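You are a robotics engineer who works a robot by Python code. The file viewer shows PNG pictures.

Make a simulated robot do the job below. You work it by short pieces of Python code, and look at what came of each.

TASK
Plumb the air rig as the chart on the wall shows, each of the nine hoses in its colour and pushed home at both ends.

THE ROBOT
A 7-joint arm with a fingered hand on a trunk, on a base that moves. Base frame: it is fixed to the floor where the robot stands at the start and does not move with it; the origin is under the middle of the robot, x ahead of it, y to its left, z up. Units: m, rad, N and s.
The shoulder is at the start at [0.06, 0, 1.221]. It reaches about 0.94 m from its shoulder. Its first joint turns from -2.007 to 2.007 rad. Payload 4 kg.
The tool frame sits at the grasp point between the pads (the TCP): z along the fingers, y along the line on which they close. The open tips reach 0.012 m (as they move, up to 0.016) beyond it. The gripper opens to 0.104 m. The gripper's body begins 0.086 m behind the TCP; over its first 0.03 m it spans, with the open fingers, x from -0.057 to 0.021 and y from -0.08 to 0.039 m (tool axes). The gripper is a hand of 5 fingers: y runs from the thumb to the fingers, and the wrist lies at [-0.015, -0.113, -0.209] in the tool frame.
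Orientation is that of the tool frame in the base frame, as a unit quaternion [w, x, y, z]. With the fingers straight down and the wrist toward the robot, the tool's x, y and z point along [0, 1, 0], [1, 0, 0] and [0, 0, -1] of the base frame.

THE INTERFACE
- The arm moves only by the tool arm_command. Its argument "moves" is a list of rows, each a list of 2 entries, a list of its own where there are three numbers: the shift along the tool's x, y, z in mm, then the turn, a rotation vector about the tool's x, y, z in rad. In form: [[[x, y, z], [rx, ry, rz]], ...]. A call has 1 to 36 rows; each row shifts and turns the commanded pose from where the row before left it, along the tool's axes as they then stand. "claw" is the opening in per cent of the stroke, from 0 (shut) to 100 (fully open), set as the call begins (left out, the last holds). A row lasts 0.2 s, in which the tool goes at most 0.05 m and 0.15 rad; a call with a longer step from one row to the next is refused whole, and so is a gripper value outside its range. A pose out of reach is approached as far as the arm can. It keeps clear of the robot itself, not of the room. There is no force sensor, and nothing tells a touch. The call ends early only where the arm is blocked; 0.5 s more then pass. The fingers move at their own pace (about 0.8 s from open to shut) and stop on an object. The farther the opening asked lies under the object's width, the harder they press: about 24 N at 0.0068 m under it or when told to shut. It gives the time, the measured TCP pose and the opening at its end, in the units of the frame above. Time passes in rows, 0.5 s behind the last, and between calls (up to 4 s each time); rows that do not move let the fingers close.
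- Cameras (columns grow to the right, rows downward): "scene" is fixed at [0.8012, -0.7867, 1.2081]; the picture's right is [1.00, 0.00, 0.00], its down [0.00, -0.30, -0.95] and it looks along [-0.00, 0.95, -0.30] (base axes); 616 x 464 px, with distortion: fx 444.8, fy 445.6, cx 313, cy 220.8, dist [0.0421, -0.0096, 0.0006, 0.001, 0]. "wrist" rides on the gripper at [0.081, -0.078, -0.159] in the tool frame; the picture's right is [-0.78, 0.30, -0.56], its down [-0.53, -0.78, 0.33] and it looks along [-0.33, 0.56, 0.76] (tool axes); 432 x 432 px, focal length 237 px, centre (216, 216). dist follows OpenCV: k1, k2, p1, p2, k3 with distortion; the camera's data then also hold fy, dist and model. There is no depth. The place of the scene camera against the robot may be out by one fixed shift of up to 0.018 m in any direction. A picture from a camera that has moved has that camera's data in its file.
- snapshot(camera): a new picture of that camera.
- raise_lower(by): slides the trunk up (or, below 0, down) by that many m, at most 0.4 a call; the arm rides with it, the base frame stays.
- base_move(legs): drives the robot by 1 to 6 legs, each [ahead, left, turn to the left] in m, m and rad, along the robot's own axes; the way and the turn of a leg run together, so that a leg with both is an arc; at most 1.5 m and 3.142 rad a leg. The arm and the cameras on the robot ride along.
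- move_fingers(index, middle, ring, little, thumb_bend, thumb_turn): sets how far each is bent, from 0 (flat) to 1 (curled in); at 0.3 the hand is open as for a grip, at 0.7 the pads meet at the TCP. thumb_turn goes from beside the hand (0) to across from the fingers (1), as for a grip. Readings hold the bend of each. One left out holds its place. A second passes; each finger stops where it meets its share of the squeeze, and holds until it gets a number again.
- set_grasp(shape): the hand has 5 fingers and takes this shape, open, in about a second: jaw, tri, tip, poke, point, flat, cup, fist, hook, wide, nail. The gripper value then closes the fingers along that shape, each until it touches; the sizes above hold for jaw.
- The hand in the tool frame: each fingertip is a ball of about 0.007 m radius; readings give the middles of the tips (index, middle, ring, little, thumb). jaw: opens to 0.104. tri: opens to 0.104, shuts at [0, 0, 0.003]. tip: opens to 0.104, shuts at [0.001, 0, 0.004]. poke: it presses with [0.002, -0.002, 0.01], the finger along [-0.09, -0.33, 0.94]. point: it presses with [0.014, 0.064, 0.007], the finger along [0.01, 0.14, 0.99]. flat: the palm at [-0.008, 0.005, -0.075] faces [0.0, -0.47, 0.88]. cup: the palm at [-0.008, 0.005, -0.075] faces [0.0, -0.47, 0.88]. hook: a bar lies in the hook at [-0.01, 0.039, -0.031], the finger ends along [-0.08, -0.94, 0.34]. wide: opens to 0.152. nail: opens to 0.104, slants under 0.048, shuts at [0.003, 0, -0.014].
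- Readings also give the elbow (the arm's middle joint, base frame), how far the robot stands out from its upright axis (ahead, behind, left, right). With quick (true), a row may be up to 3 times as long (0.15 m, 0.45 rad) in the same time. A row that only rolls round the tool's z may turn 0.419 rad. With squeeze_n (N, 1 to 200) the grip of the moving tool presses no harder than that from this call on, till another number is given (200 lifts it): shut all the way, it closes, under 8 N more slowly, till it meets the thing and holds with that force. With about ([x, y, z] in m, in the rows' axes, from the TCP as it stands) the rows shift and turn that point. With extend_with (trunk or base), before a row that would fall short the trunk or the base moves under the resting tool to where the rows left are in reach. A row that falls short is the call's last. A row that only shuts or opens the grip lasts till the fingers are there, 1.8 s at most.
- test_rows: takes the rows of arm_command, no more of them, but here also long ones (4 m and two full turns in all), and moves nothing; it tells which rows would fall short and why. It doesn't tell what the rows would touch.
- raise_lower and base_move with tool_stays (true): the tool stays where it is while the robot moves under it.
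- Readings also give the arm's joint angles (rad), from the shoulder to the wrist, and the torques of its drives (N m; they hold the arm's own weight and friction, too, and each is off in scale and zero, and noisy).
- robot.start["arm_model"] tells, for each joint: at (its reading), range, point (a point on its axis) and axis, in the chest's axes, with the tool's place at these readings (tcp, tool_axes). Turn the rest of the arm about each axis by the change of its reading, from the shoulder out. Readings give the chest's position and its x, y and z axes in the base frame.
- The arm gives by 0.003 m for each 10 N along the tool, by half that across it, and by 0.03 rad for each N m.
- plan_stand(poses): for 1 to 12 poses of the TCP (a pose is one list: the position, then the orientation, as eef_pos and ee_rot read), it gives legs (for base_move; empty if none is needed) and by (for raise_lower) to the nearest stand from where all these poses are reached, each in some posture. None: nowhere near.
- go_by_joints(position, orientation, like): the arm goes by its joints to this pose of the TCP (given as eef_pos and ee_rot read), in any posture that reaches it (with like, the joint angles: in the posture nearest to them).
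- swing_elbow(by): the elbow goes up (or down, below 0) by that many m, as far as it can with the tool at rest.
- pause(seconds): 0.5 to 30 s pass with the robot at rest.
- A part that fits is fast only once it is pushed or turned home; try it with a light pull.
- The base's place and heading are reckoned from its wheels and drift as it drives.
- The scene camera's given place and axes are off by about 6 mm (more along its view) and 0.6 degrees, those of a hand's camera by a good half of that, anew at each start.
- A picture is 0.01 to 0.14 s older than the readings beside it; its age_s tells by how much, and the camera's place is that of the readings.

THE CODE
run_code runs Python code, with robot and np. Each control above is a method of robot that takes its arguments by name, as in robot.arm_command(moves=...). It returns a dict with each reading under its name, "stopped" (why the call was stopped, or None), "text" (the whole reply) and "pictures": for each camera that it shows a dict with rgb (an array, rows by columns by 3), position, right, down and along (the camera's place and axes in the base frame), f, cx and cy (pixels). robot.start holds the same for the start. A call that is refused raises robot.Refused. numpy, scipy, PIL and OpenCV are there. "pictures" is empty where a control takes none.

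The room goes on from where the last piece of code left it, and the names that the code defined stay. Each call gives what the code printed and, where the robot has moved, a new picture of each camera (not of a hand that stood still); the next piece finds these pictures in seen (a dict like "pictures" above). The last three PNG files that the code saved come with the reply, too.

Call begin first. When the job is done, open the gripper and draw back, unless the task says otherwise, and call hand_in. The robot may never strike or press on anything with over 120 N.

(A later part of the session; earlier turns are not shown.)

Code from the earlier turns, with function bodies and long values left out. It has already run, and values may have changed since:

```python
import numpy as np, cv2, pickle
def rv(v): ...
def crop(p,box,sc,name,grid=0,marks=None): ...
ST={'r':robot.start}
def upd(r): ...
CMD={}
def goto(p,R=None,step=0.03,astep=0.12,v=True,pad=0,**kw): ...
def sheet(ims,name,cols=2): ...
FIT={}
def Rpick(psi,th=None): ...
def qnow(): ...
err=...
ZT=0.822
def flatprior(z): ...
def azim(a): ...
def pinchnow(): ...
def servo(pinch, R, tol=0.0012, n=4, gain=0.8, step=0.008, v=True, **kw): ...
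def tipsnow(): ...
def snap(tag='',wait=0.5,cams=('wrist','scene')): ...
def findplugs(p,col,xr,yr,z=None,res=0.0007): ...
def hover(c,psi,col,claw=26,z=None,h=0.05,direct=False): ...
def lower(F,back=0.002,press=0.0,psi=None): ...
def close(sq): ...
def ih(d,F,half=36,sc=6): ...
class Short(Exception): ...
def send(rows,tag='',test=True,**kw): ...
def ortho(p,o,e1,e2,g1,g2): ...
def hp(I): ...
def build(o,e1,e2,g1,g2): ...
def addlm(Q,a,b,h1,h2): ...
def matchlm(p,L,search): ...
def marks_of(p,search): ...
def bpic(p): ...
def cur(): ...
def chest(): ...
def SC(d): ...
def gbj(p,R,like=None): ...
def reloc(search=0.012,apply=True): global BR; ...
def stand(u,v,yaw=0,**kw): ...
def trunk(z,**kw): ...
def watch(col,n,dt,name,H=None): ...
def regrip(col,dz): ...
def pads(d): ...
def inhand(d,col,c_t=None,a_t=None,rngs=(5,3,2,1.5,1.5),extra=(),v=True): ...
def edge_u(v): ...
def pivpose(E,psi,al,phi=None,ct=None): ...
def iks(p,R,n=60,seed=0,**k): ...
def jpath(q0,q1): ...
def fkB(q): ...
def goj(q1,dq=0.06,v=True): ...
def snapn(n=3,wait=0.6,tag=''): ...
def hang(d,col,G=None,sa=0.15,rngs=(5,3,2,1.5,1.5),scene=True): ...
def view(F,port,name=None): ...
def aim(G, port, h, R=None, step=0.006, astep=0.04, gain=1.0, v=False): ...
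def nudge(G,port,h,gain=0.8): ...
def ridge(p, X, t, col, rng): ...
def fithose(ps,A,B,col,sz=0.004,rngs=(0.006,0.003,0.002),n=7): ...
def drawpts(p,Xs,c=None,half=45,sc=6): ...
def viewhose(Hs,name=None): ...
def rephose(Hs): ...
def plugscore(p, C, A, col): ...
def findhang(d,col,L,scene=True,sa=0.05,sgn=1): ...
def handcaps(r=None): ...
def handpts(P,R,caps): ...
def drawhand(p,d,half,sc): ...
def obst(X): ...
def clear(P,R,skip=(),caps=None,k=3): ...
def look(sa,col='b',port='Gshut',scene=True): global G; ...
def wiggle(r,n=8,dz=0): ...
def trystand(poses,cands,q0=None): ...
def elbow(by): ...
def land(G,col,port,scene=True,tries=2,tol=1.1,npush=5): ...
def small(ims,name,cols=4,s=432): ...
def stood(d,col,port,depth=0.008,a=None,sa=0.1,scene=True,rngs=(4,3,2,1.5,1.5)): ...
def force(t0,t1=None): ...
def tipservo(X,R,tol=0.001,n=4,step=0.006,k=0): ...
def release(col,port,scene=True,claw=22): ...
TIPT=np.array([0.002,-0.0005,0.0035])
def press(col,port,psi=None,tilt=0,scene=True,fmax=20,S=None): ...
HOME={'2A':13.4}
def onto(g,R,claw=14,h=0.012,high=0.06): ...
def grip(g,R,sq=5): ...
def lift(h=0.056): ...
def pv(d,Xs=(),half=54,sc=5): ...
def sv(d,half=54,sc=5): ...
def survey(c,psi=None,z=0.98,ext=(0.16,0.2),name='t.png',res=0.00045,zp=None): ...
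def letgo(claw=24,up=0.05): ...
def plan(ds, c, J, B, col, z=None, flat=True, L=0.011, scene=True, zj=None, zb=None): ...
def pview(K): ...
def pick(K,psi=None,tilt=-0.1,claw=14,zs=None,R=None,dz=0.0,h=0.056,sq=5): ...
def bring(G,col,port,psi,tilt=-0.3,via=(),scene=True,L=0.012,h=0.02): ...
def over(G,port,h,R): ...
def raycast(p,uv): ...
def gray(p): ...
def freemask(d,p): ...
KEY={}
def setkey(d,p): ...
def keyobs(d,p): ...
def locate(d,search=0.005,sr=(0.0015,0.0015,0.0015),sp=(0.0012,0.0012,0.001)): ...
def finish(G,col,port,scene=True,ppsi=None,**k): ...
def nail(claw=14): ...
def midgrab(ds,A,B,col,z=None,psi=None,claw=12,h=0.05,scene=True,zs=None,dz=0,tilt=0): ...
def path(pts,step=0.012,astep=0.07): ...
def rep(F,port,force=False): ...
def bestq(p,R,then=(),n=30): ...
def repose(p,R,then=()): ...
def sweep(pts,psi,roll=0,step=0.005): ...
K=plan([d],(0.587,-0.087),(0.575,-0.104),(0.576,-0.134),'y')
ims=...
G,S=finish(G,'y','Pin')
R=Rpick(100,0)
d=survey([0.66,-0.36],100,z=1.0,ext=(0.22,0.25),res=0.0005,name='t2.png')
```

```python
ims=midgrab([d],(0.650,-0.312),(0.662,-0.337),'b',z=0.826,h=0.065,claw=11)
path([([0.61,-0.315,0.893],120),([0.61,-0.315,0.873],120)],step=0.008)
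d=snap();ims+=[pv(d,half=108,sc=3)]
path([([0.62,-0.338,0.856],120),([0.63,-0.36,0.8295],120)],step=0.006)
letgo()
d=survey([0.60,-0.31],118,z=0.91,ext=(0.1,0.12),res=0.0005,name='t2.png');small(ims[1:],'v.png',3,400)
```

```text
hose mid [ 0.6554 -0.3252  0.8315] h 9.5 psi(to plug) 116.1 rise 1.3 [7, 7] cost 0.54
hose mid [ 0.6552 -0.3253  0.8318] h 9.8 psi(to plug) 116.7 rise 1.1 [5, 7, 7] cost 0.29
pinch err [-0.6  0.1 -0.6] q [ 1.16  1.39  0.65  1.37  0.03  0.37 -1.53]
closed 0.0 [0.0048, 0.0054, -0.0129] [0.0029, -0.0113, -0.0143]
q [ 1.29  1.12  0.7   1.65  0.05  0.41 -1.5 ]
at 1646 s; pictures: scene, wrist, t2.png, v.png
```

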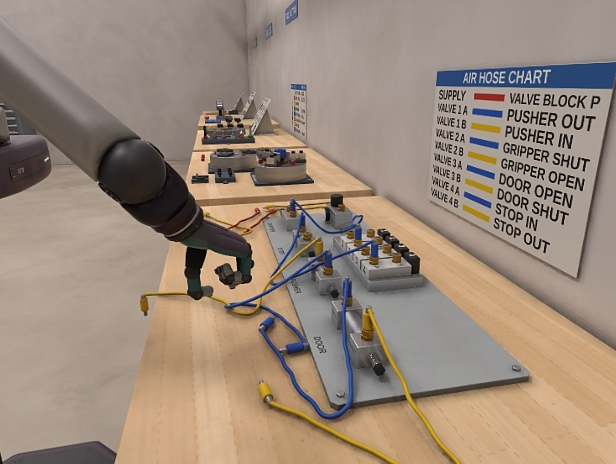

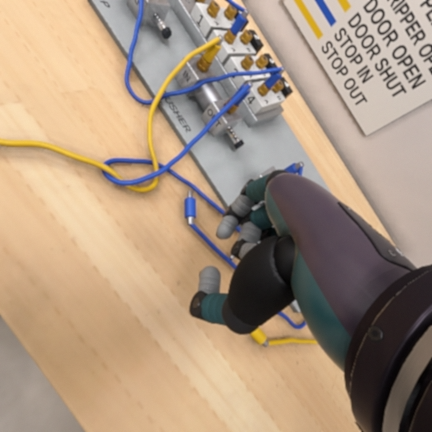

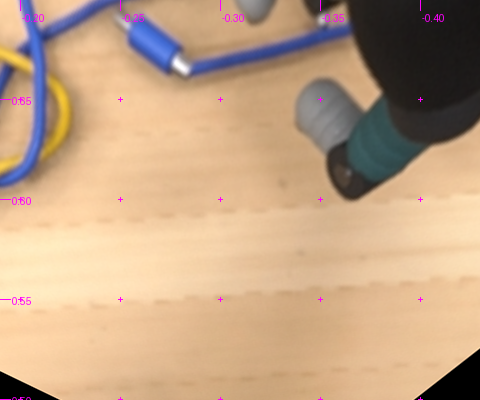

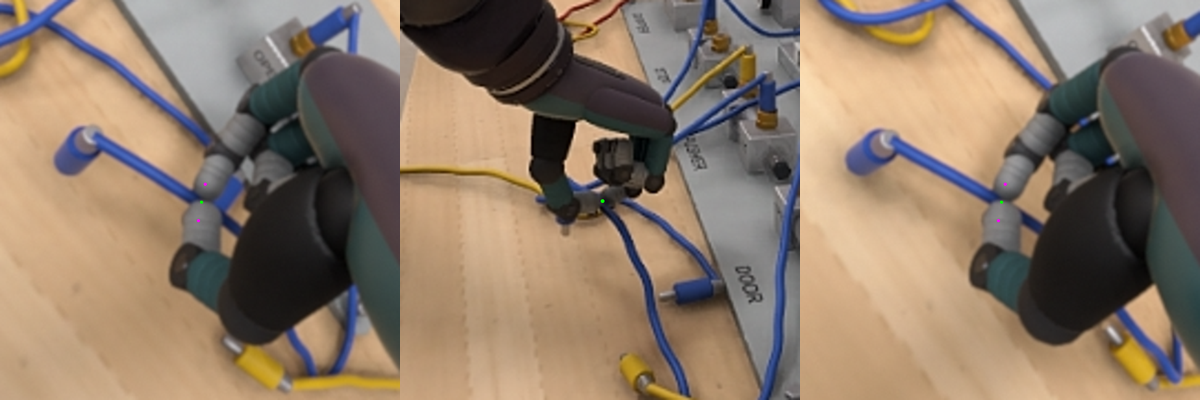

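```python
d0=d;d=survey([0.67,-0.29],105,z=0.91,name=None)
K=plan([d0,d],(0.679,-0.266),(0.665,-0.283),(0.672,-0.315),'b');ims=pview(K)
if K['F']['cost']<1 and K['H']['cost']<1.5:
    G=pick(K,claw=11,dz=-0.001);ims+=G['ims']
small(ims,'v.png',5,320)
```

```text
q [ 1.08  1.1   0.61  1.6   0.16  0.22 -1.27]
plug [ 0.6795 -0.2682  0.8277] [0.59 0.81 0.02] [41, 40] 1.89 | g [ 0.6711 -0.2962  0.8247] psi 103 [7, 7, 7] 1.97
at 1648 s; pictures: scene, wrist, v.png
```

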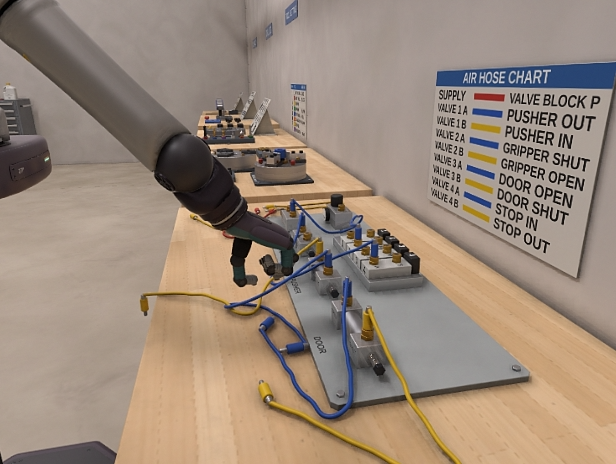

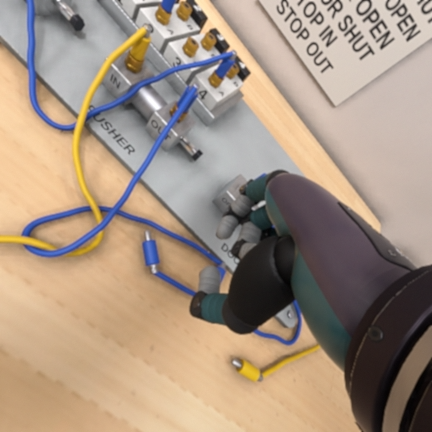

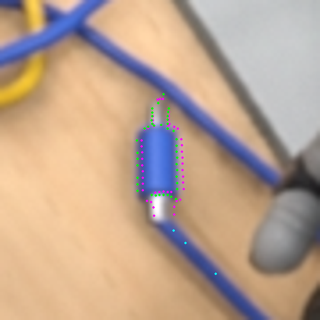

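```python
K=plan([d],(0.679,-0.267),(0.666,-0.285),(0.673,-0.316),'b',scene=False);ims=pview(K);K['g'][2]=ZT+0.006
if K['F']['cost']<1:
    G=pick(K,claw=12,tilt=-0.15);ims+=G['ims']
small(ims,'v.png',5,320)
```

```text
plug [ 0.6791 -0.2681  0.8291] [ 0.61  0.79 -0.02] [39] 0.52 | g [ 0.6697 -0.2958  0.8288] psi 104 [7] 0.00
shift [ 0.8  0.8 -0. ] [34] 0.27
pinch err [0.9 0.  1. ] q [ 1.05  1.32  0.59  1.58  0.04 -0.08 -1.34]
closed 0.0015 [0.0039, 0.0073, -0.0131] [0.0033, -0.0097, -0.0148]
hang 1.14 [ 13.3  -1.5 -17.6] [-0.11  0.08 -0.99] [21, 24] 1.17 tips [0.0039, 0.0073, -0.0131] [0.0028, -0.0113, -0.0148]
at 1662 s; pictures: scene, wrist, v.png
```

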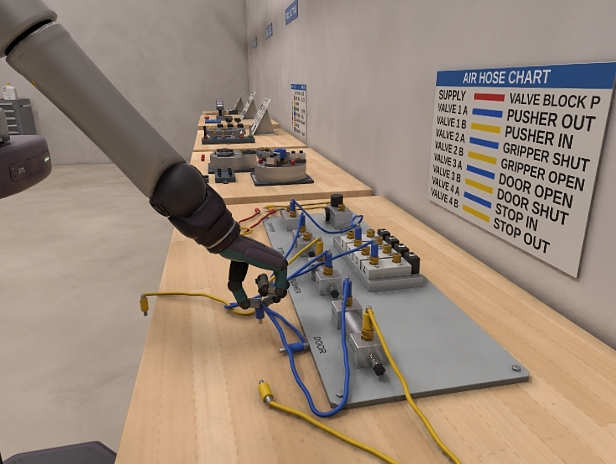

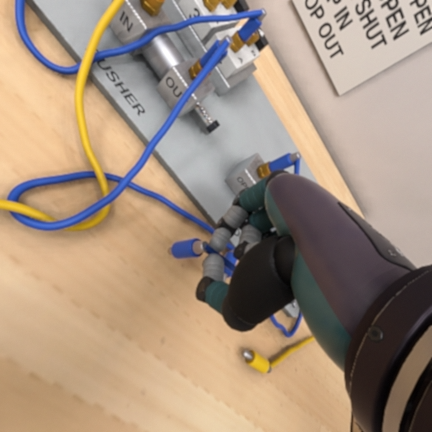

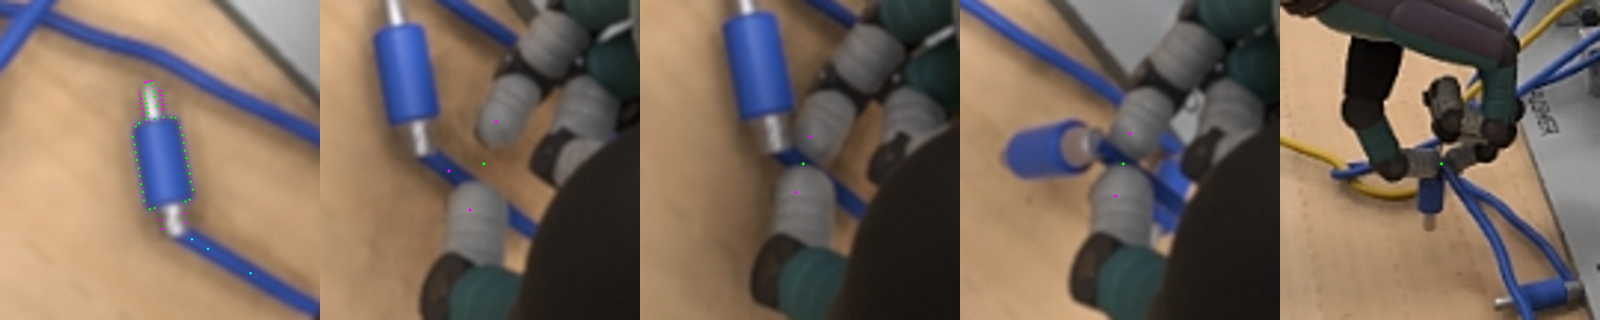

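```python
path([([0.66,-0.27,1.0],100),([0.68,-0.15,1.15],70)],step=0.015,astep=0.06);print(qnow().round(2))
d=snap();ims=[crop(d['scene'],(190,90,430,420),2,None)]
path([([0.78,-0.07,1.15],25)],step=0.015,astep=0.06);print(qnow().round(2))
stand(0.27,-0.05,tool_stays=True);print(qnow().round(2))
path([([0.84,-0.09,1.06],10)],step=0.012,astep=0.06);KEY.clear();d=reloc()
ims+=[crop(d['scene'],(190,90,430,420),2,None)];sheet(ims,'v.png')
G=findhang(d,'b',0.012);print(G['score'],G['top_t'])
for ps_ in(-30,-15,0,15,30,45):
    R=Rpick(ps_,-0.3);print(ps_,clear(over(G,'3A',-0.015,R),R,skip=('fit3A',)))
```

```text
[-0.18  0.33 -0.45  1.9   0.19  0.3  -0.02]
[-0.71  0.89 -1.    1.35  0.15  0.92  1.1 ]
stand [ 0.2708 -0.0498  1.2196] tool [ 0.7781 -0.0697  1.1362]
[-1.12  0.66 -1.23  1.88  0.04  0.74  1.17]
reloc [-0.1  0.   2.1 -0.7 -0.5 -0.4] 5.0 res 0.08
1.3525059297448385 [ 0.0136 -0.0025 -0.0188]
-30 [(5.1, 'plug2A'), (12.8, 'plug4A'), (26.3, 'fit2A')]
-15 [(3.2, 'plug4A'), (3.3, 'plug2A'), (26.0, 'fit2A')]
0 [(-0.9, 'plug4A'), (6.4, 'plug2A'), (26.0, 'fit4A')]
15 [(0.4, 'plug4A'), (12.6, 'plug2A'), (24.9, 'fit4A')]
30 [(7.0, 'plug4A'), (20.6, 'plug2A'), (25.6, 'fit4A')]
45 [(11.8, 'plug4A'), (28.1, 'fit4A'), (29.1, 'plug2A')]
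at 1686 s; pictures: scene, wrist, v.png
```

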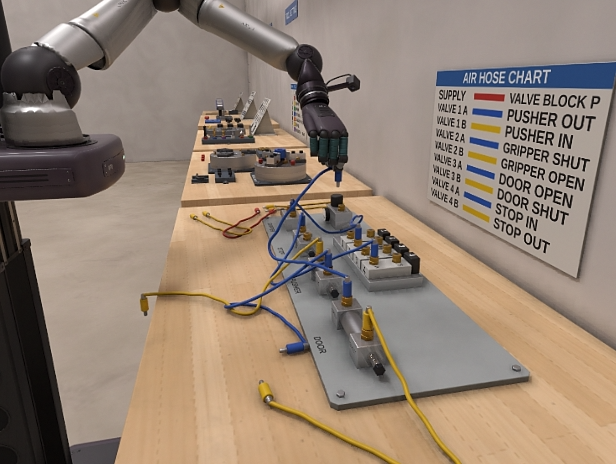

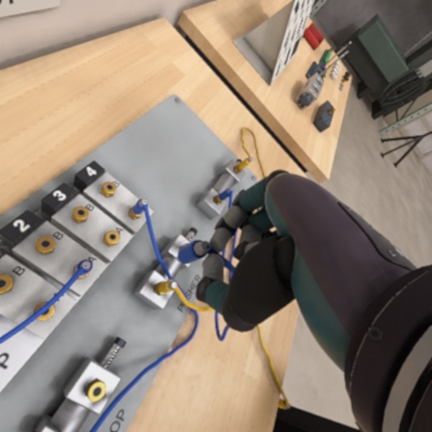

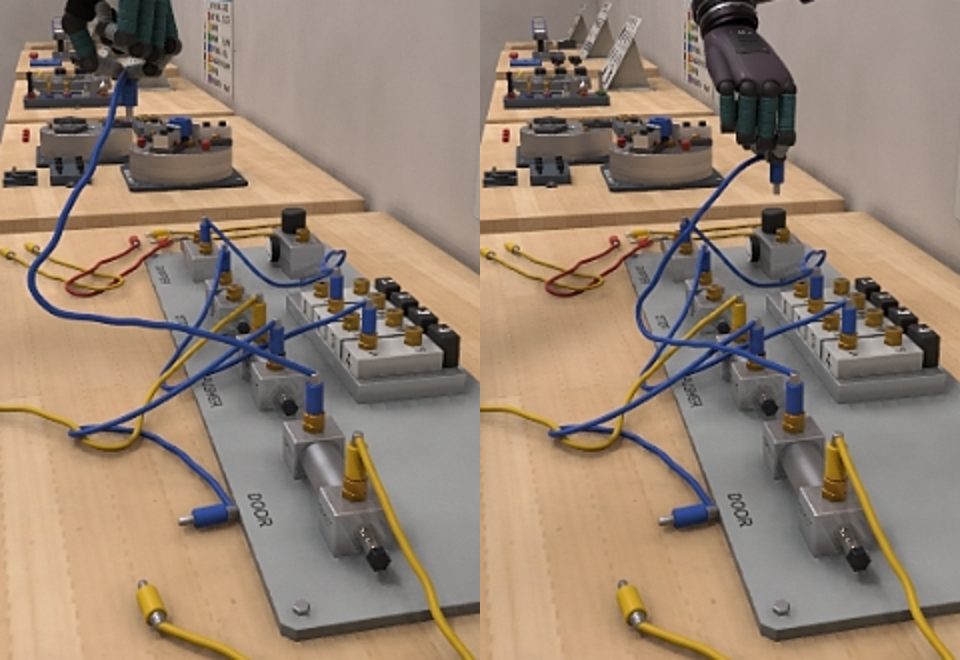

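```python
G=bring(G,'b','3A',35);ims=view(G,'3A')
if G['score']>0.9 and G['cost']<1: G,S=finish(G,'b','3A')
else: small(ims,'v.png')
```

```text
clear [(9.4, 'plug4A'), (22.7, 'plug2A'), (24.4, 'fit4A')]
  e [ 1.4 -1.1 19.6] lean [0. 3.] [35, 36] lm4.0 c0.6
q [-0.58  1.22 -0.83  1.36  0.11  0.7   1.  ] score 1.45
  e [ 0.4 -0.9  7.1] lean [0. 1.] [37, 32] lm4.0 c0.3
  e [ 0.3 -0.3  4.3] lean [1. 1.] [37, 27] lm4.0 c0.4
  e [-1.  -2.  -5.7] lean [0. 2.] [37, 26] lm3.8 c0.6
  e [-0.6 -2.1 -6.3] lean [ 1. -1.] [34, 24] lm3.7 c0.8
  e [-0.1 -0.5 -7.1] lean [ 1. -1.] [33, 23] lm3.8 c0.9
landed True
  e [ 0.  -0.  -3.5] lean [2. 9.] [35, 38] lm3.0 c0.6
at 1711 s; pictures: scene, wrist, v.png
```

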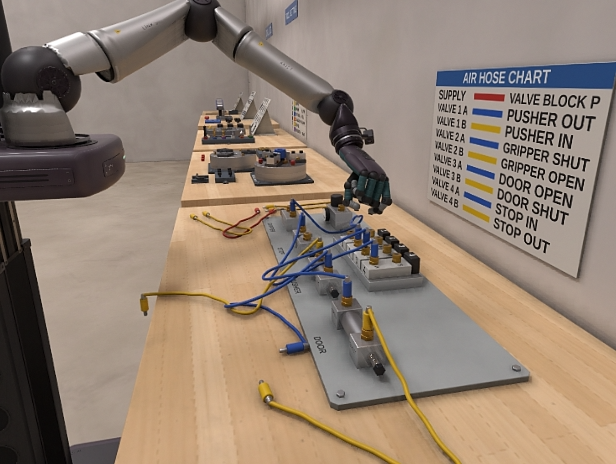

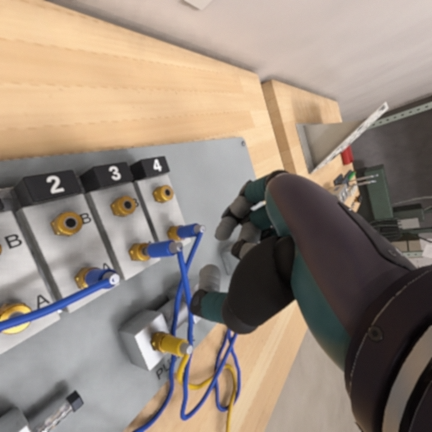

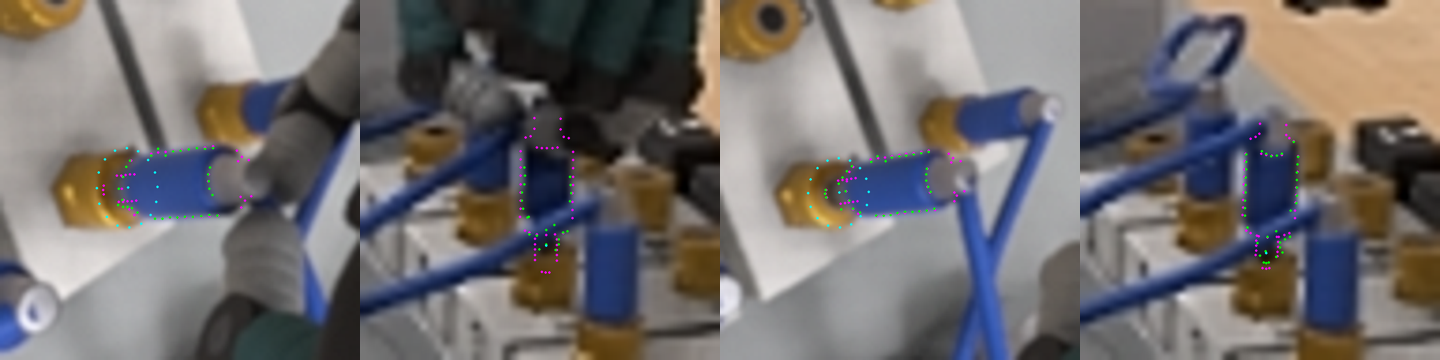

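```python
goto(CMD['p']+[0,0,0.05],step=0.015,v=False);upd(robot.set_grasp(shape='poke'))
R=Rpick(135,0)@rv([-0.2,0,0])
goto(FIT['3A']+[0,0,0.14]-R@TIPT,R,astep=0.1)
goto(FIT['3A']+[0,-0.005,0.075]-R@TIPT,R,step=0.015)
d=snapn(2);S=stood(d,'b','3A',depth=0.004,a=S['a'],sa=0.3);rep(S,'3A');small(view(S,'3A'),'v.png',2,500);print(S['c']-0.022*S['a']-FIT['3A'],clear(*cur()))
```

```text
goto [ 0.9075 -0.1118  1.036 ] err [-0.7 -0.6 -0.3] [0.007 0.001 0.001] q [ 1.05  1.25  1.21  1.5  -0.53  0.56 -0.9 ] open 0.0
goto [ 0.9075 -0.1168  0.971 ] err [ 0.6 -0.5 -0.5] [0.008 0.002 0.003] q [ 1.03  1.38  1.14  1.47 -0.57  0.49 -0.98] open 0.0
  e [ 0.2 -0.  -4.6] lean [1. 7.] [24, 41] lm13.0 c0.6
[-0.0008 -0.0062  0.0422] [(33.2, 'plug3A'), (49.1, 'plug4A'), (56.9, 'plug2A')]
at 1721 s; pictures: scene, wrist, v.png
```

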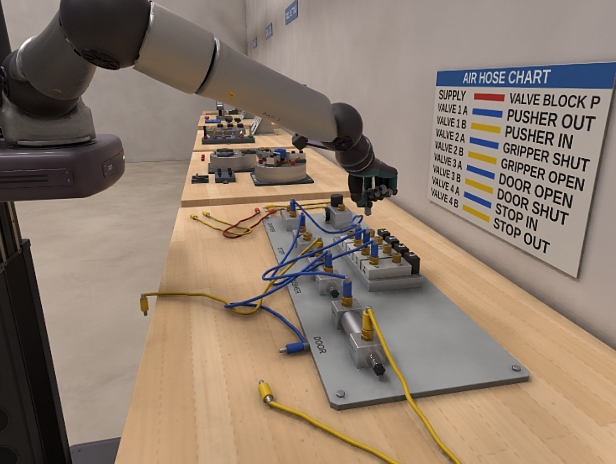

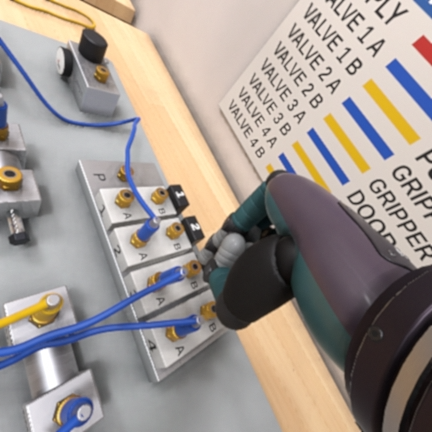

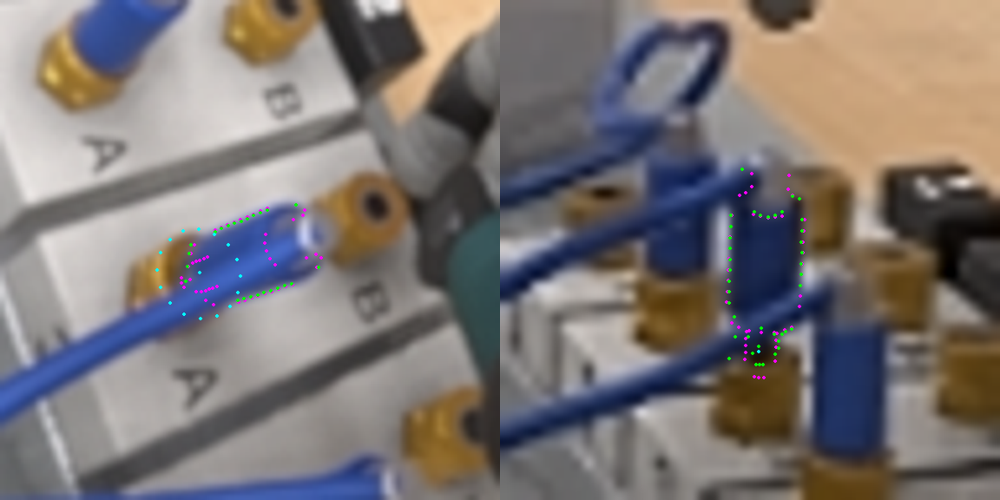

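```python
src='''
def press(col,port,psi=None,tilt=0,scene=True,fmax=20,S=None,depth=0.007,a=None):
    psi=azim(CMD['R'][:,0]) if psi is None else psi;R=Rpick(psi,tilt)@rv([-0.2,0,0]);O=FIT[port];ims=[]
    if ST['r']['shape']!='poke':
        z=max(CMD['p'][2],O[2]+0.09);goto([CMD['p'][0],CMD['p'][1],z],step=0.015,v=False)
        upd(robot.set_grasp(shape='poke'))
    goto(O+[0,0,0.08]-R@TIPT,R,step=0.015,astep=0.08,v=False,pad=3)
    d=snapn(2);S=stood(d,col,port,scene=scene,depth=depth,a=a,sa=0.2);rep(S,port)
    if not(S['depth']>2.5 and np.linalg.norm(S['a'][:2])<0.22 and S['n'][0]>=12):
        print('not standing as expected');S['ims']=view(S,port);S['ok']=False;return S
    dep0=S['depth'];l0=0.85*(S['c']-0.022*S['a']-O)*[1,1,0];h0=0.0568-min(dep0,7.5)/1000;X=O+l0+[0,0,h0]
    t=np.array(ST['r']['fingertips'][0]);goto(X+[0,0,0.004]-R@t,R,step=0.008,v=False)
    d=snap(wait=0.5);x,n,_=locate(d);P,RR=d['tool']
    off=0.5*((P+x[3:]+RR@t)-(cur()[0]+cur()[1]@t))
    tipservo(X-off,R);T0=np.array(ST['r']['joint torques']);e0=err(CMD['p'],R)[0];log=[]
    for k in range(11):
        X=O+l0*[1,1,0.65,0.35,0.15,0,0,0,0,0,0][k]
        P,RR=cur();tp=P+RR@(0.5*(t+ST['r']['fingertips'][0]))+off;s_=(X-tp)*[0.6,0.6,0];s_[2]=-0.0035 if k<3 else -0.003
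        goto(CMD['p']+s_,step=0.002,v=False,lim=30)
        P,RR=cur();tp=P+RR@np.array(ST['r']['fingertips'][0])+off;f=force(T0);gv=(err(CMD['p'],R)[0]-e0)[2]
        hz=(tp-O)[2]*1000;log.append('(%.0f,%.0f,%.1f)%.0fN'%(*((tp-O)*1000),f[2]))
        if np.linalg.norm((tp-X)[:2])>0.0055 or hz<35 or f[2]>29 or gv>19: log.append('stop');break
        if k>1 and f[2]>fmax and hz<41.5: break
    print('  press',' '.join(log))
    d=snapn(2);S=stood(d,col,port,depth=0.012,scene=scene);ims+=view(S,port)
    goto(O+[0,0,0.055]-R@t,step=0.003,v=False,lim=30);goto(CMD['p']+[0,0,0.03],step=0.01,v=False)
    d=snapn(2);S=stood(d,col,port,depth=0.012,scene=scene);rep(S,port);S['ims']=ims+view(S,port);S['ok']=S['depth']>11.2 and S['depth']-dep0>3.5
    if S['ok']: HOME[port]=(round(float(S['depth']),1),round(float(hz),1),round(float(f[2])))
    return S
'''
open('lib35.py','w').write(src);exec(src)
S=press('b','3A',psi=135,depth=0.0045,a=S['a']);print(S['ok']);small(S['ims'],'v.png',4,400)
```

```text
e [ 0.2  0.1 -4.6] lean [1. 7.] [25, 41] lm14.0 c0.6
tip err [-0.3  0.3  0.8]
  press (-0,-4,48.8)2N (-1,-6,47.5)4N (-1,-3,46.4)10N (3,-1,41.4)11N (2,0,39.8)10N (0,0,37.9)12N (-1,1,37.6)16N (-0,0,37.0)19N (-1,-1,36.4)24N
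  e [ -0.5   0.3 -13.9] lean [-2.  2.] [23, 30] lm14.0 c0.7
True
at 1739 s; pictures: scene, wrist, v.png
```

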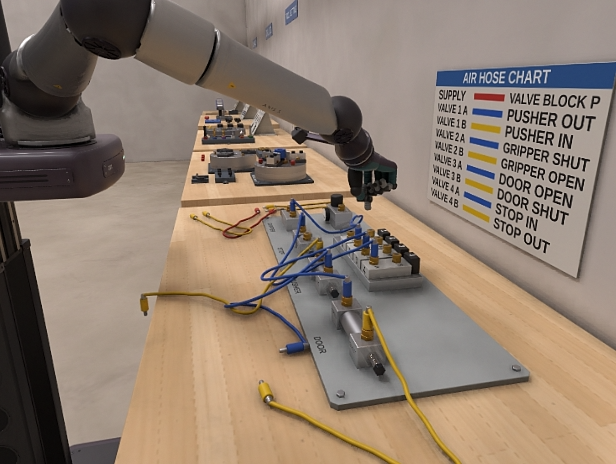

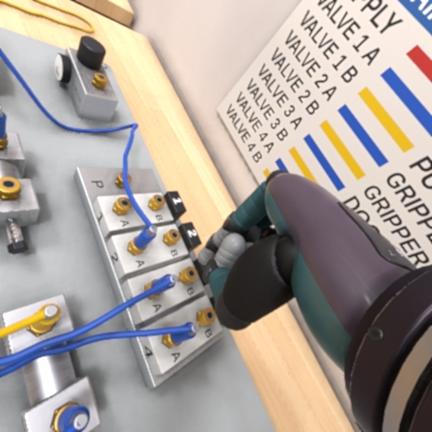

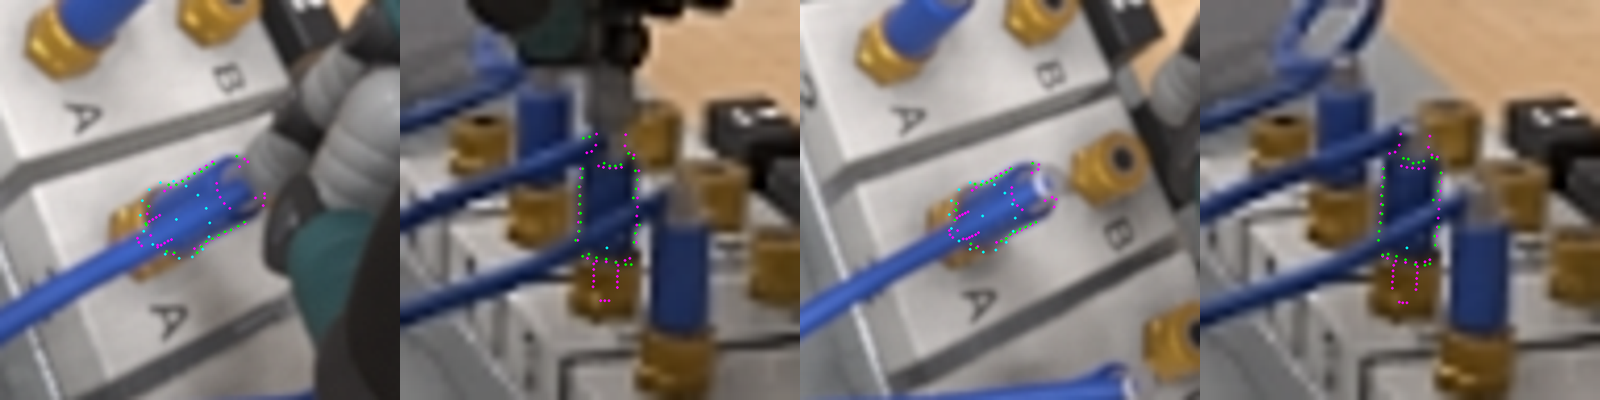

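```python
src=open('lib25.py').read().replace("if e()[2]<-7: return done(True)","if e()[2]<-7 and j>=4: return done(True)").replace("goto(CMD['p']+s_,step=0.002,v=False);G=look(0.15,0.0015)","goto(CMD['p']+s_,step=0.002,v=False);d=snapn(2);G=stood(d,col,port,depth=min(-e()[2]/1000+0.001,0.008),a=G['a'],sa=0.12,scene=scene);rep(G,port)")
open('lib25.py','w').write(src);exec(src)
src=open('lib32.py').read().replace("if S['depth']>5:","if S['depth']>3:").replace("psi=ppsi,scene=scene)","psi=ppsi,scene=scene,depth=S['depth']/1000,a=S['a'])");open('lib32.py','w').write(src);exec(src)
nail();goto([0.80,-0.02,1.12],Rpick(100,0),v=False)
stand(0.12,0.2)
R=Rpick(100,0);repose([0.78,0.15,1.08],R,[([0.54,0.39,0.82],Rpick(120,0))]);KEY.clear();d=reloc()
d=survey([0.55,0.38],118,z=0.92,ext=(0.1,0.12),res=0.0005,name='t2.png')
```

```text
stand [0.1211 0.203  1.2195] tool [0.6526 0.2384 1.1199]
best 0.03 [ 0.45  0.69  0.4   1.54 -0.06  0.33 -0.34]
gbj [0.78 0.15 1.08] err [-0.1  0.8 -0.1] [ 0.003 -0.    -0.003] q [ 0.47  0.7   0.42  1.54 -0.08  0.33 -0.32]
reloc [ 0.3  0.6 -5.8  1.8 -4.8 -0.5] 14.0 res 0.08
q [-0.09  0.78  0.28  2.22  0.1  -0.46 -0.36]
at 1755 s; pictures: scene, wrist, t2.png
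```

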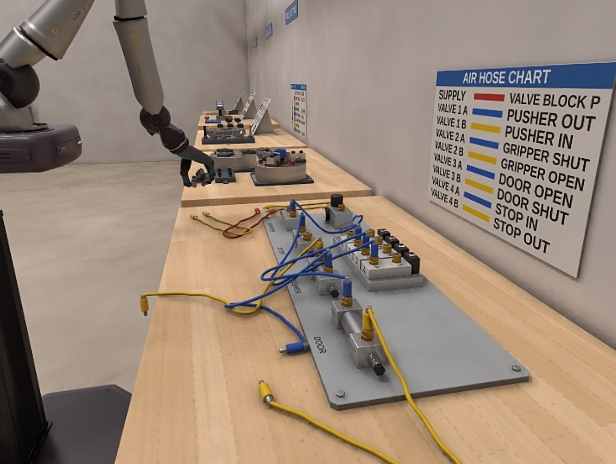

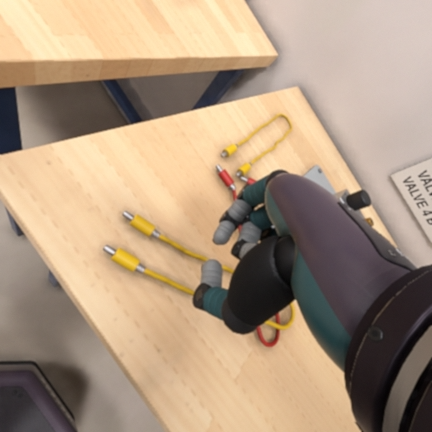

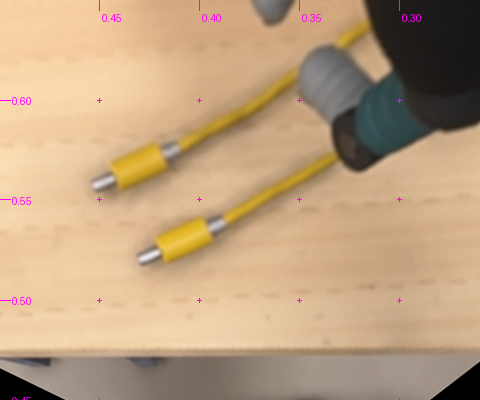

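```python
K=plan([d],(0.53,0.408),(0.539,0.388),(0.555,0.36),'y',scene=False);K['g'][2]=ZT+0.006
G=pick(K,claw=11);ims=G['ims'][1:3]
if G['score']>0.8:
    path([([0.50,0.46,0.91],120),([0.48,0.50,0.94],120)],step=0.012)
    d=snap();ims+=[crop(d['scene'],(150,150,300,300),3,None),crop(d['wrist'],(0,0,432,432),1,None)]
small(ims[:3],'v.png',3,450)
```

```text
plug [0.5294 0.4081 0.8293] [-0.43  0.9   0.02] [41] 0.55 | g [0.545  0.3791 0.8282] psi 122 [7] 0.00
shift [0.2 0.3 0. ] [34] 0.46
pinch err [ 0.6  0.2 -0.1] q [-0.22  1.14  0.19  2.09  0.09 -0.73 -0.44]
closed 0.0013 [0.0038, 0.0071, -0.0127] [0.003, -0.0101, -0.0156]
hang 0.92 [ 13.3  -0.8 -13.1] [ 0.05 -0.09 -0.99] [30, 2] 0.56 tips [0.0038, 0.0071, -0.0127] [0.003, -0.0101, -0.0156]
at 1776 s; pictures: scene, wrist, v.png
```

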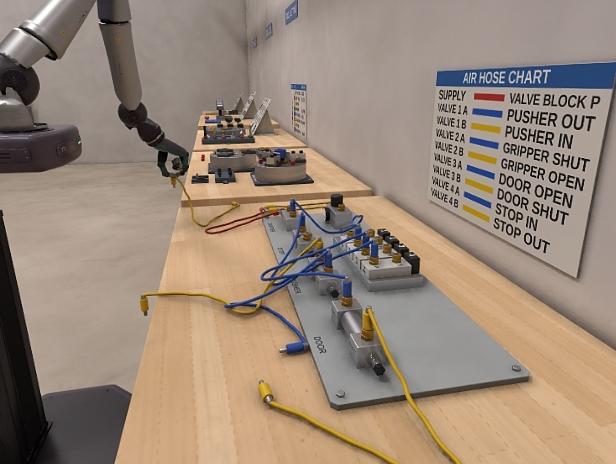

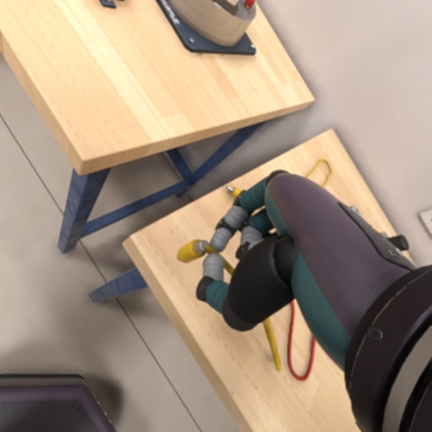

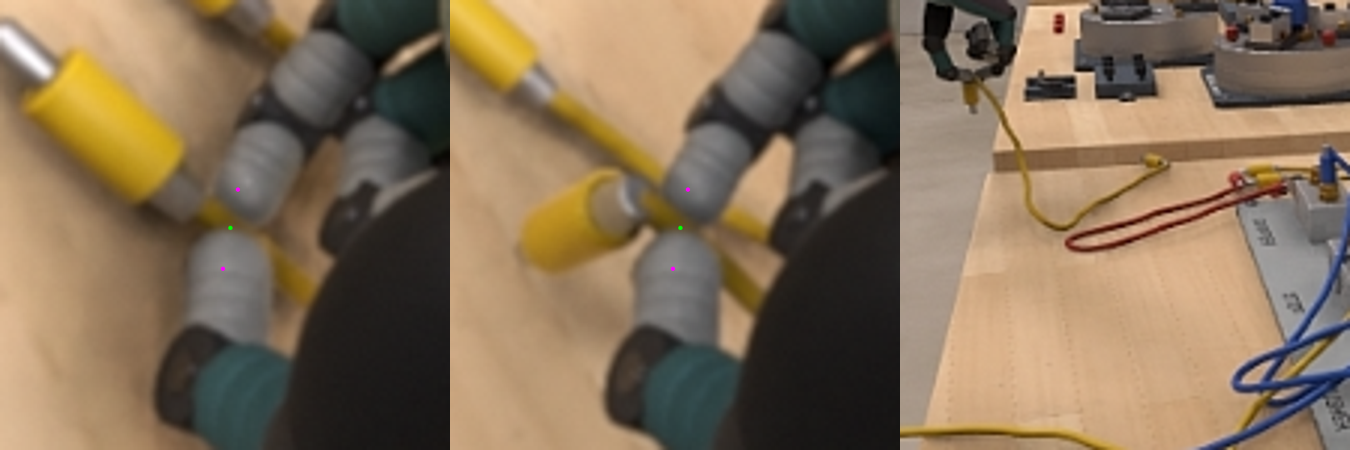

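```python
path([([0.50,0.46,1.08],115),([0.55,0.36,1.2],100)],step=0.015,astep=0.06);print(qnow().round(2))
d=snap();ims=[crop(d['scene'],(140,60,380,330),2,None)]
path([([0.62,0.2,1.2],50),([0.68,0.1,1.17],0)],step=0.015,astep=0.06);print(qnow().round(2))
d=snap();ims+=[crop(d['scene'],(140,60,380,330),2,None)];sheet(ims,'v.png')
```

```text
[-0.39 -0.05  0.04  2.14  2.79 -0.44 -2.62]
[-0.21  0.52 -0.26  1.54  2.57 -1.15 -1.34]
at 1794 s; pictures: scene, wrist, v.png
```

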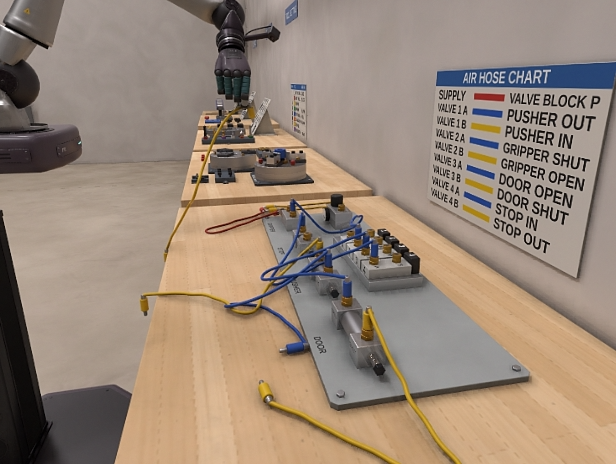

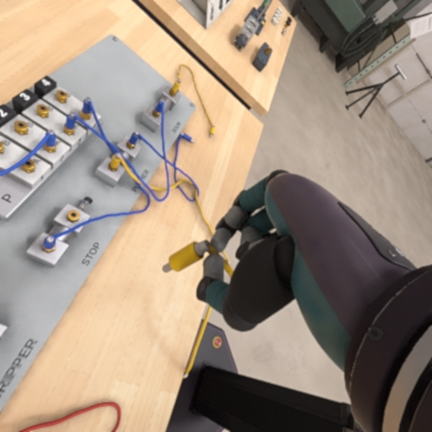

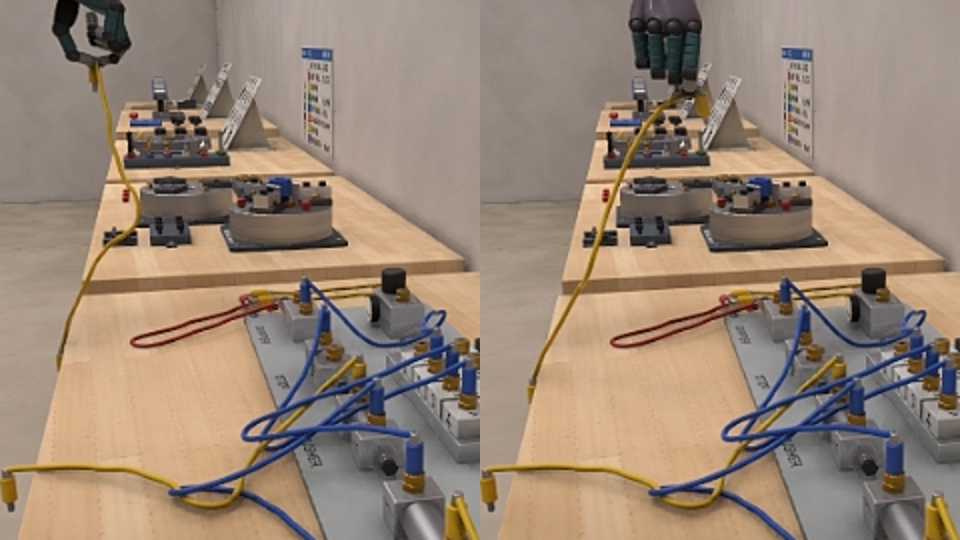

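```python
path([([0.63,0.12,1.2],0),([0.62,0.13,1.30],0)],step=0.01,astep=0.06);print(qnow().round(2))
d=snap(wait=1.5);ims=[crop(d['scene'],(140,0,380,330),2,None)];sheet(ims,'v.png')
```

```text
[-0.31  0.24 -0.26  1.53  2.55 -1.44 -1.43]
at 1801 s; pictures: scene, wrist, v.png
```

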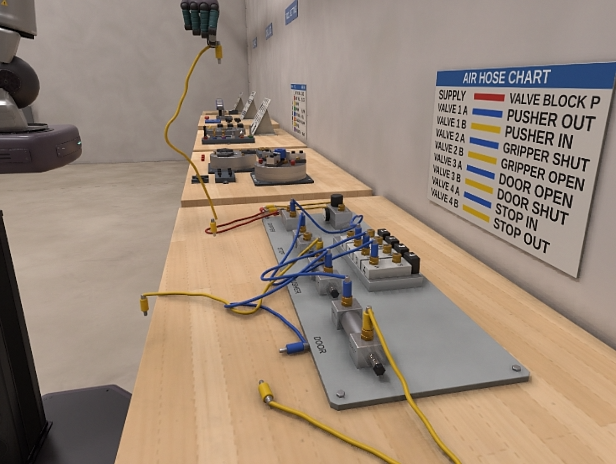

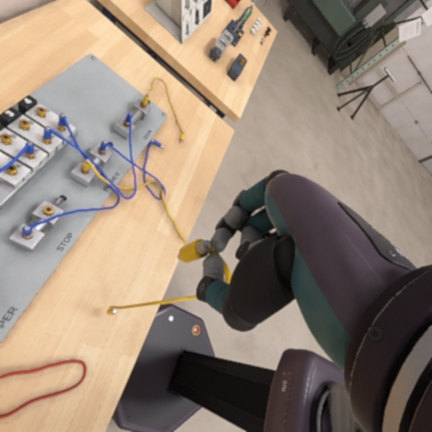

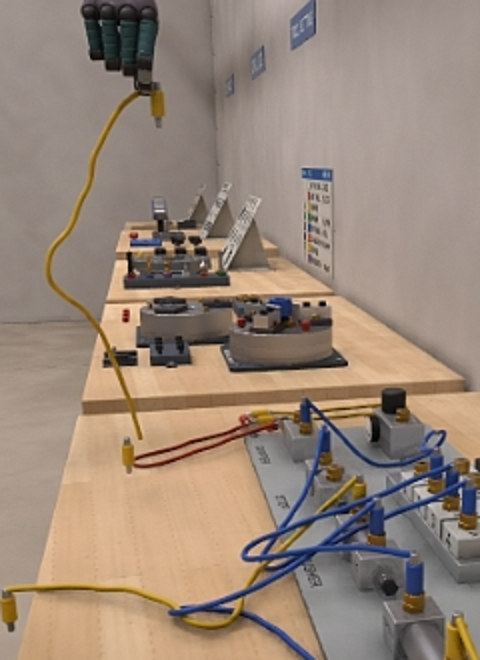

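```python
path([([0.70,0.12,1.29],-5)],step=0.01);upd(robot.pause(seconds=3))
path([([0.71,0.11,1.2],-8),([0.75,0.07,1.08],-10)],step=0.012);print(qnow().round(2))
d=snap(wait=1.5);G=findhang(d,'y',0.012,scene=False);print(G['score'],G['top_t'],G['a'])
G=bring(G,'y','Sout',-10);ims=view(G,'Sout');small(ims,'v.png',4,400)
```

```text
[-0.03  0.87 -0.11  1.22  2.54 -1.22 -1.18]
0.7434303856673373 [ 0.0123 -0.0005 -0.0172] [-0.0091 -0.0599 -0.9982]
clear [(10.6, 'plugSin'), (27.8, 'fitSin'), (39.3, 'blkSout')]
  e [ 0.1 -2.2 24.7] lean [-4. -4.] [31, 35] lm3.0 c0.6
q [ 0.11  1.46  0.06  0.44  2.46 -1.59 -1.48] score 1.23
at 1825 s; pictures: scene, wrist, v.png
```

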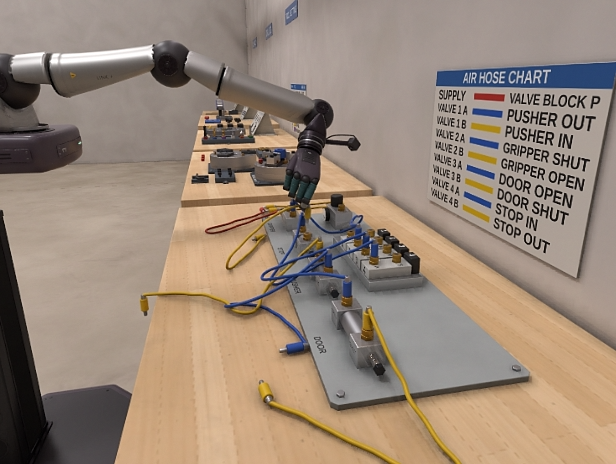

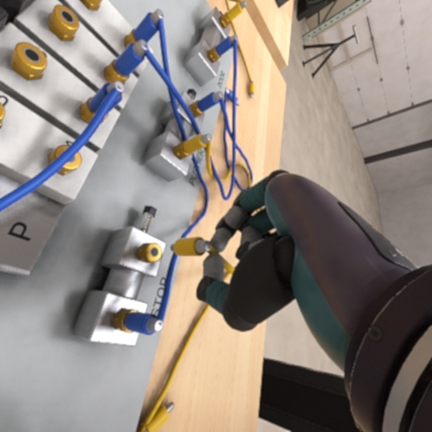

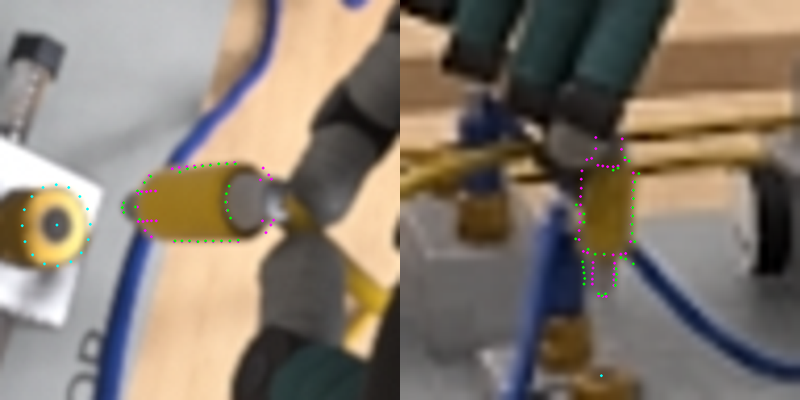

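```python
goto(CMD['p']+[0,0,0.02],step=0.006,v=False)
stand(0.23,0.14,tool_stays=True);KEY.clear();upd(robot.pause(seconds=3));d=reloc();print(qnow().round(2))
G=findhang(snapn(2),'y',0.012);rep(G,'Sout')
if G['score']>0.9 and G['cost']<1: G,S=finish(G,'y','Sout')
```

```text
stand [0.2292 0.1349 1.2198] tool [0.7939 0.0297 0.9575]
reloc [ 0.3  0.1 -3.1 -2.2 -0.8 -0.3] 3.0 res 0.14
[ 0.06  1.06  0.09  1.22  2.46 -1.35 -1.18]
  e [ 2.6  0.4 44.6] lean [-1. -1.] [35, 35] lm3.0 c0.7
  e [-10.1  -9.7   7.8] lean [-12. -11.] [26, 34] lm2.0 c1.3
poor fit
landed False
at 1838 s; pictures: scene, wrist, v.png
```

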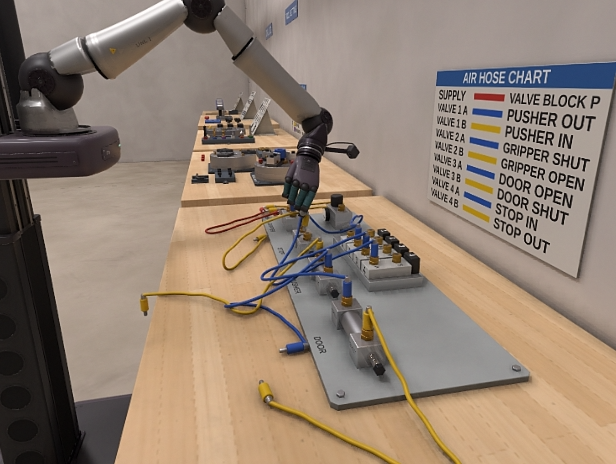

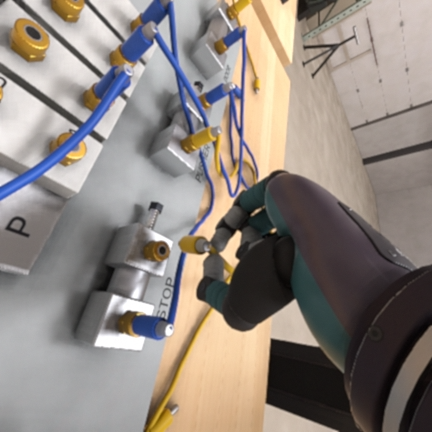

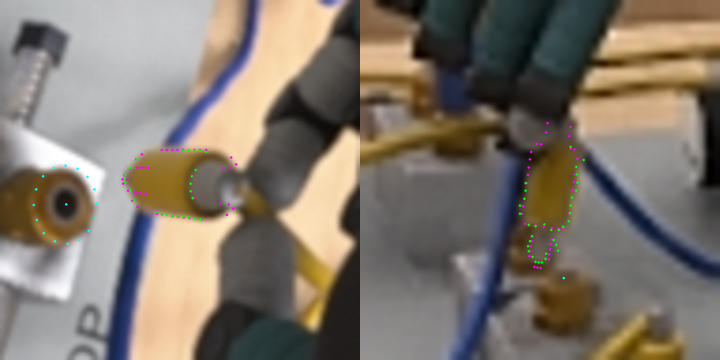

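```python
for k in range(6):
    d=snap(wait=0.7);G=hang(d,'y',G,sa=0.3,rngs=(8,5,3,2,1.5),scene=False);rep(G,'Sout')
d=snap(wait=3);G=hang(d,'y',G,sa=0.3,rngs=(8,5,3,2,1.5));rep(G,'Sout');small(view(G,'Sout'),'v.png',2,400)
```

```text
e [-12.7 -11.1   5. ] lean [-12. -12.] [26] lm1.6 c0.2
  e [-13.7 -11.3   3.8] lean [-12. -11.] [30] lm1.6 c0.2
  e [-13.4 -11.2   4. ] lean [-12. -11.] [28] lm1.6 c0.2
  e [-13.1 -11.1   4.5] lean [-12. -11.] [27] lm1.6 c0.2
  e [-13.7 -11.1   4. ] lean [-12. -11.] [28] lm1.6 c0.3
  e [-13.1 -11.1   4.3] lean [-12. -11.] [28] lm2.6 c0.2
  e [-10.3  -9.6   8.2] lean [-12. -12.] [27, 32] lm2.6 c0.4
at 1845 s; pictures: scene, wrist, v.png
```

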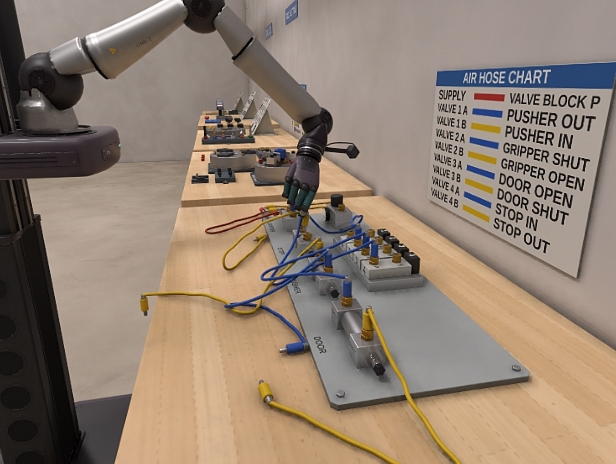

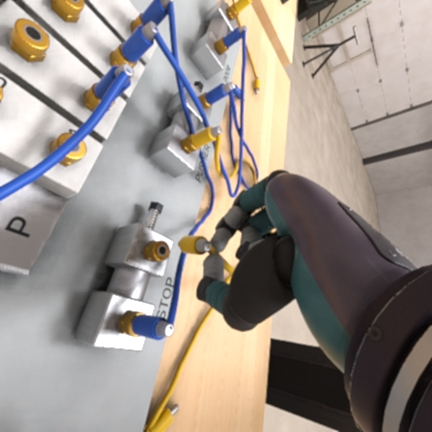

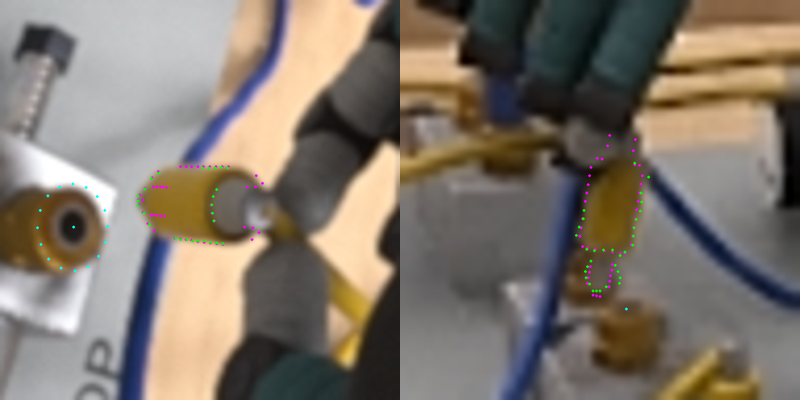

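```python
R=Rpick(-28,-0.12);print(clear(over(G,'Sout',-0.015,R),R,skip=('fitSout',)))
goto(CMD['p']+[0,0,0.012],step=0.004,v=False)
goto(over(G,'Sout',0.018,R),R,step=0.006,astep=0.04,v=False);upd(robot.pause(seconds=2));KEY.clear()
d=snapn(2);G=findhang(d,'y',0.011,sa=0.2);rep(G,'Sout');print(G['top_t'],qnow().round(2));small(view(G,'Sout'),'v.png',2,400)
```

```text
[(12.3, 'plugSin'), (26.2, 'fitSin'), (35.8, 'blkSout')]
  e [-6.6 -8.3 19.1] lean [-7. -6.] [27, 36] lm2.0 c0.5
[ 0.0137 -0.0028 -0.0213] [ 0.09  1.1   0.12  1.23  2.51 -1.32 -0.81]
at 1851 s; pictures: scene, wrist, v.png
```

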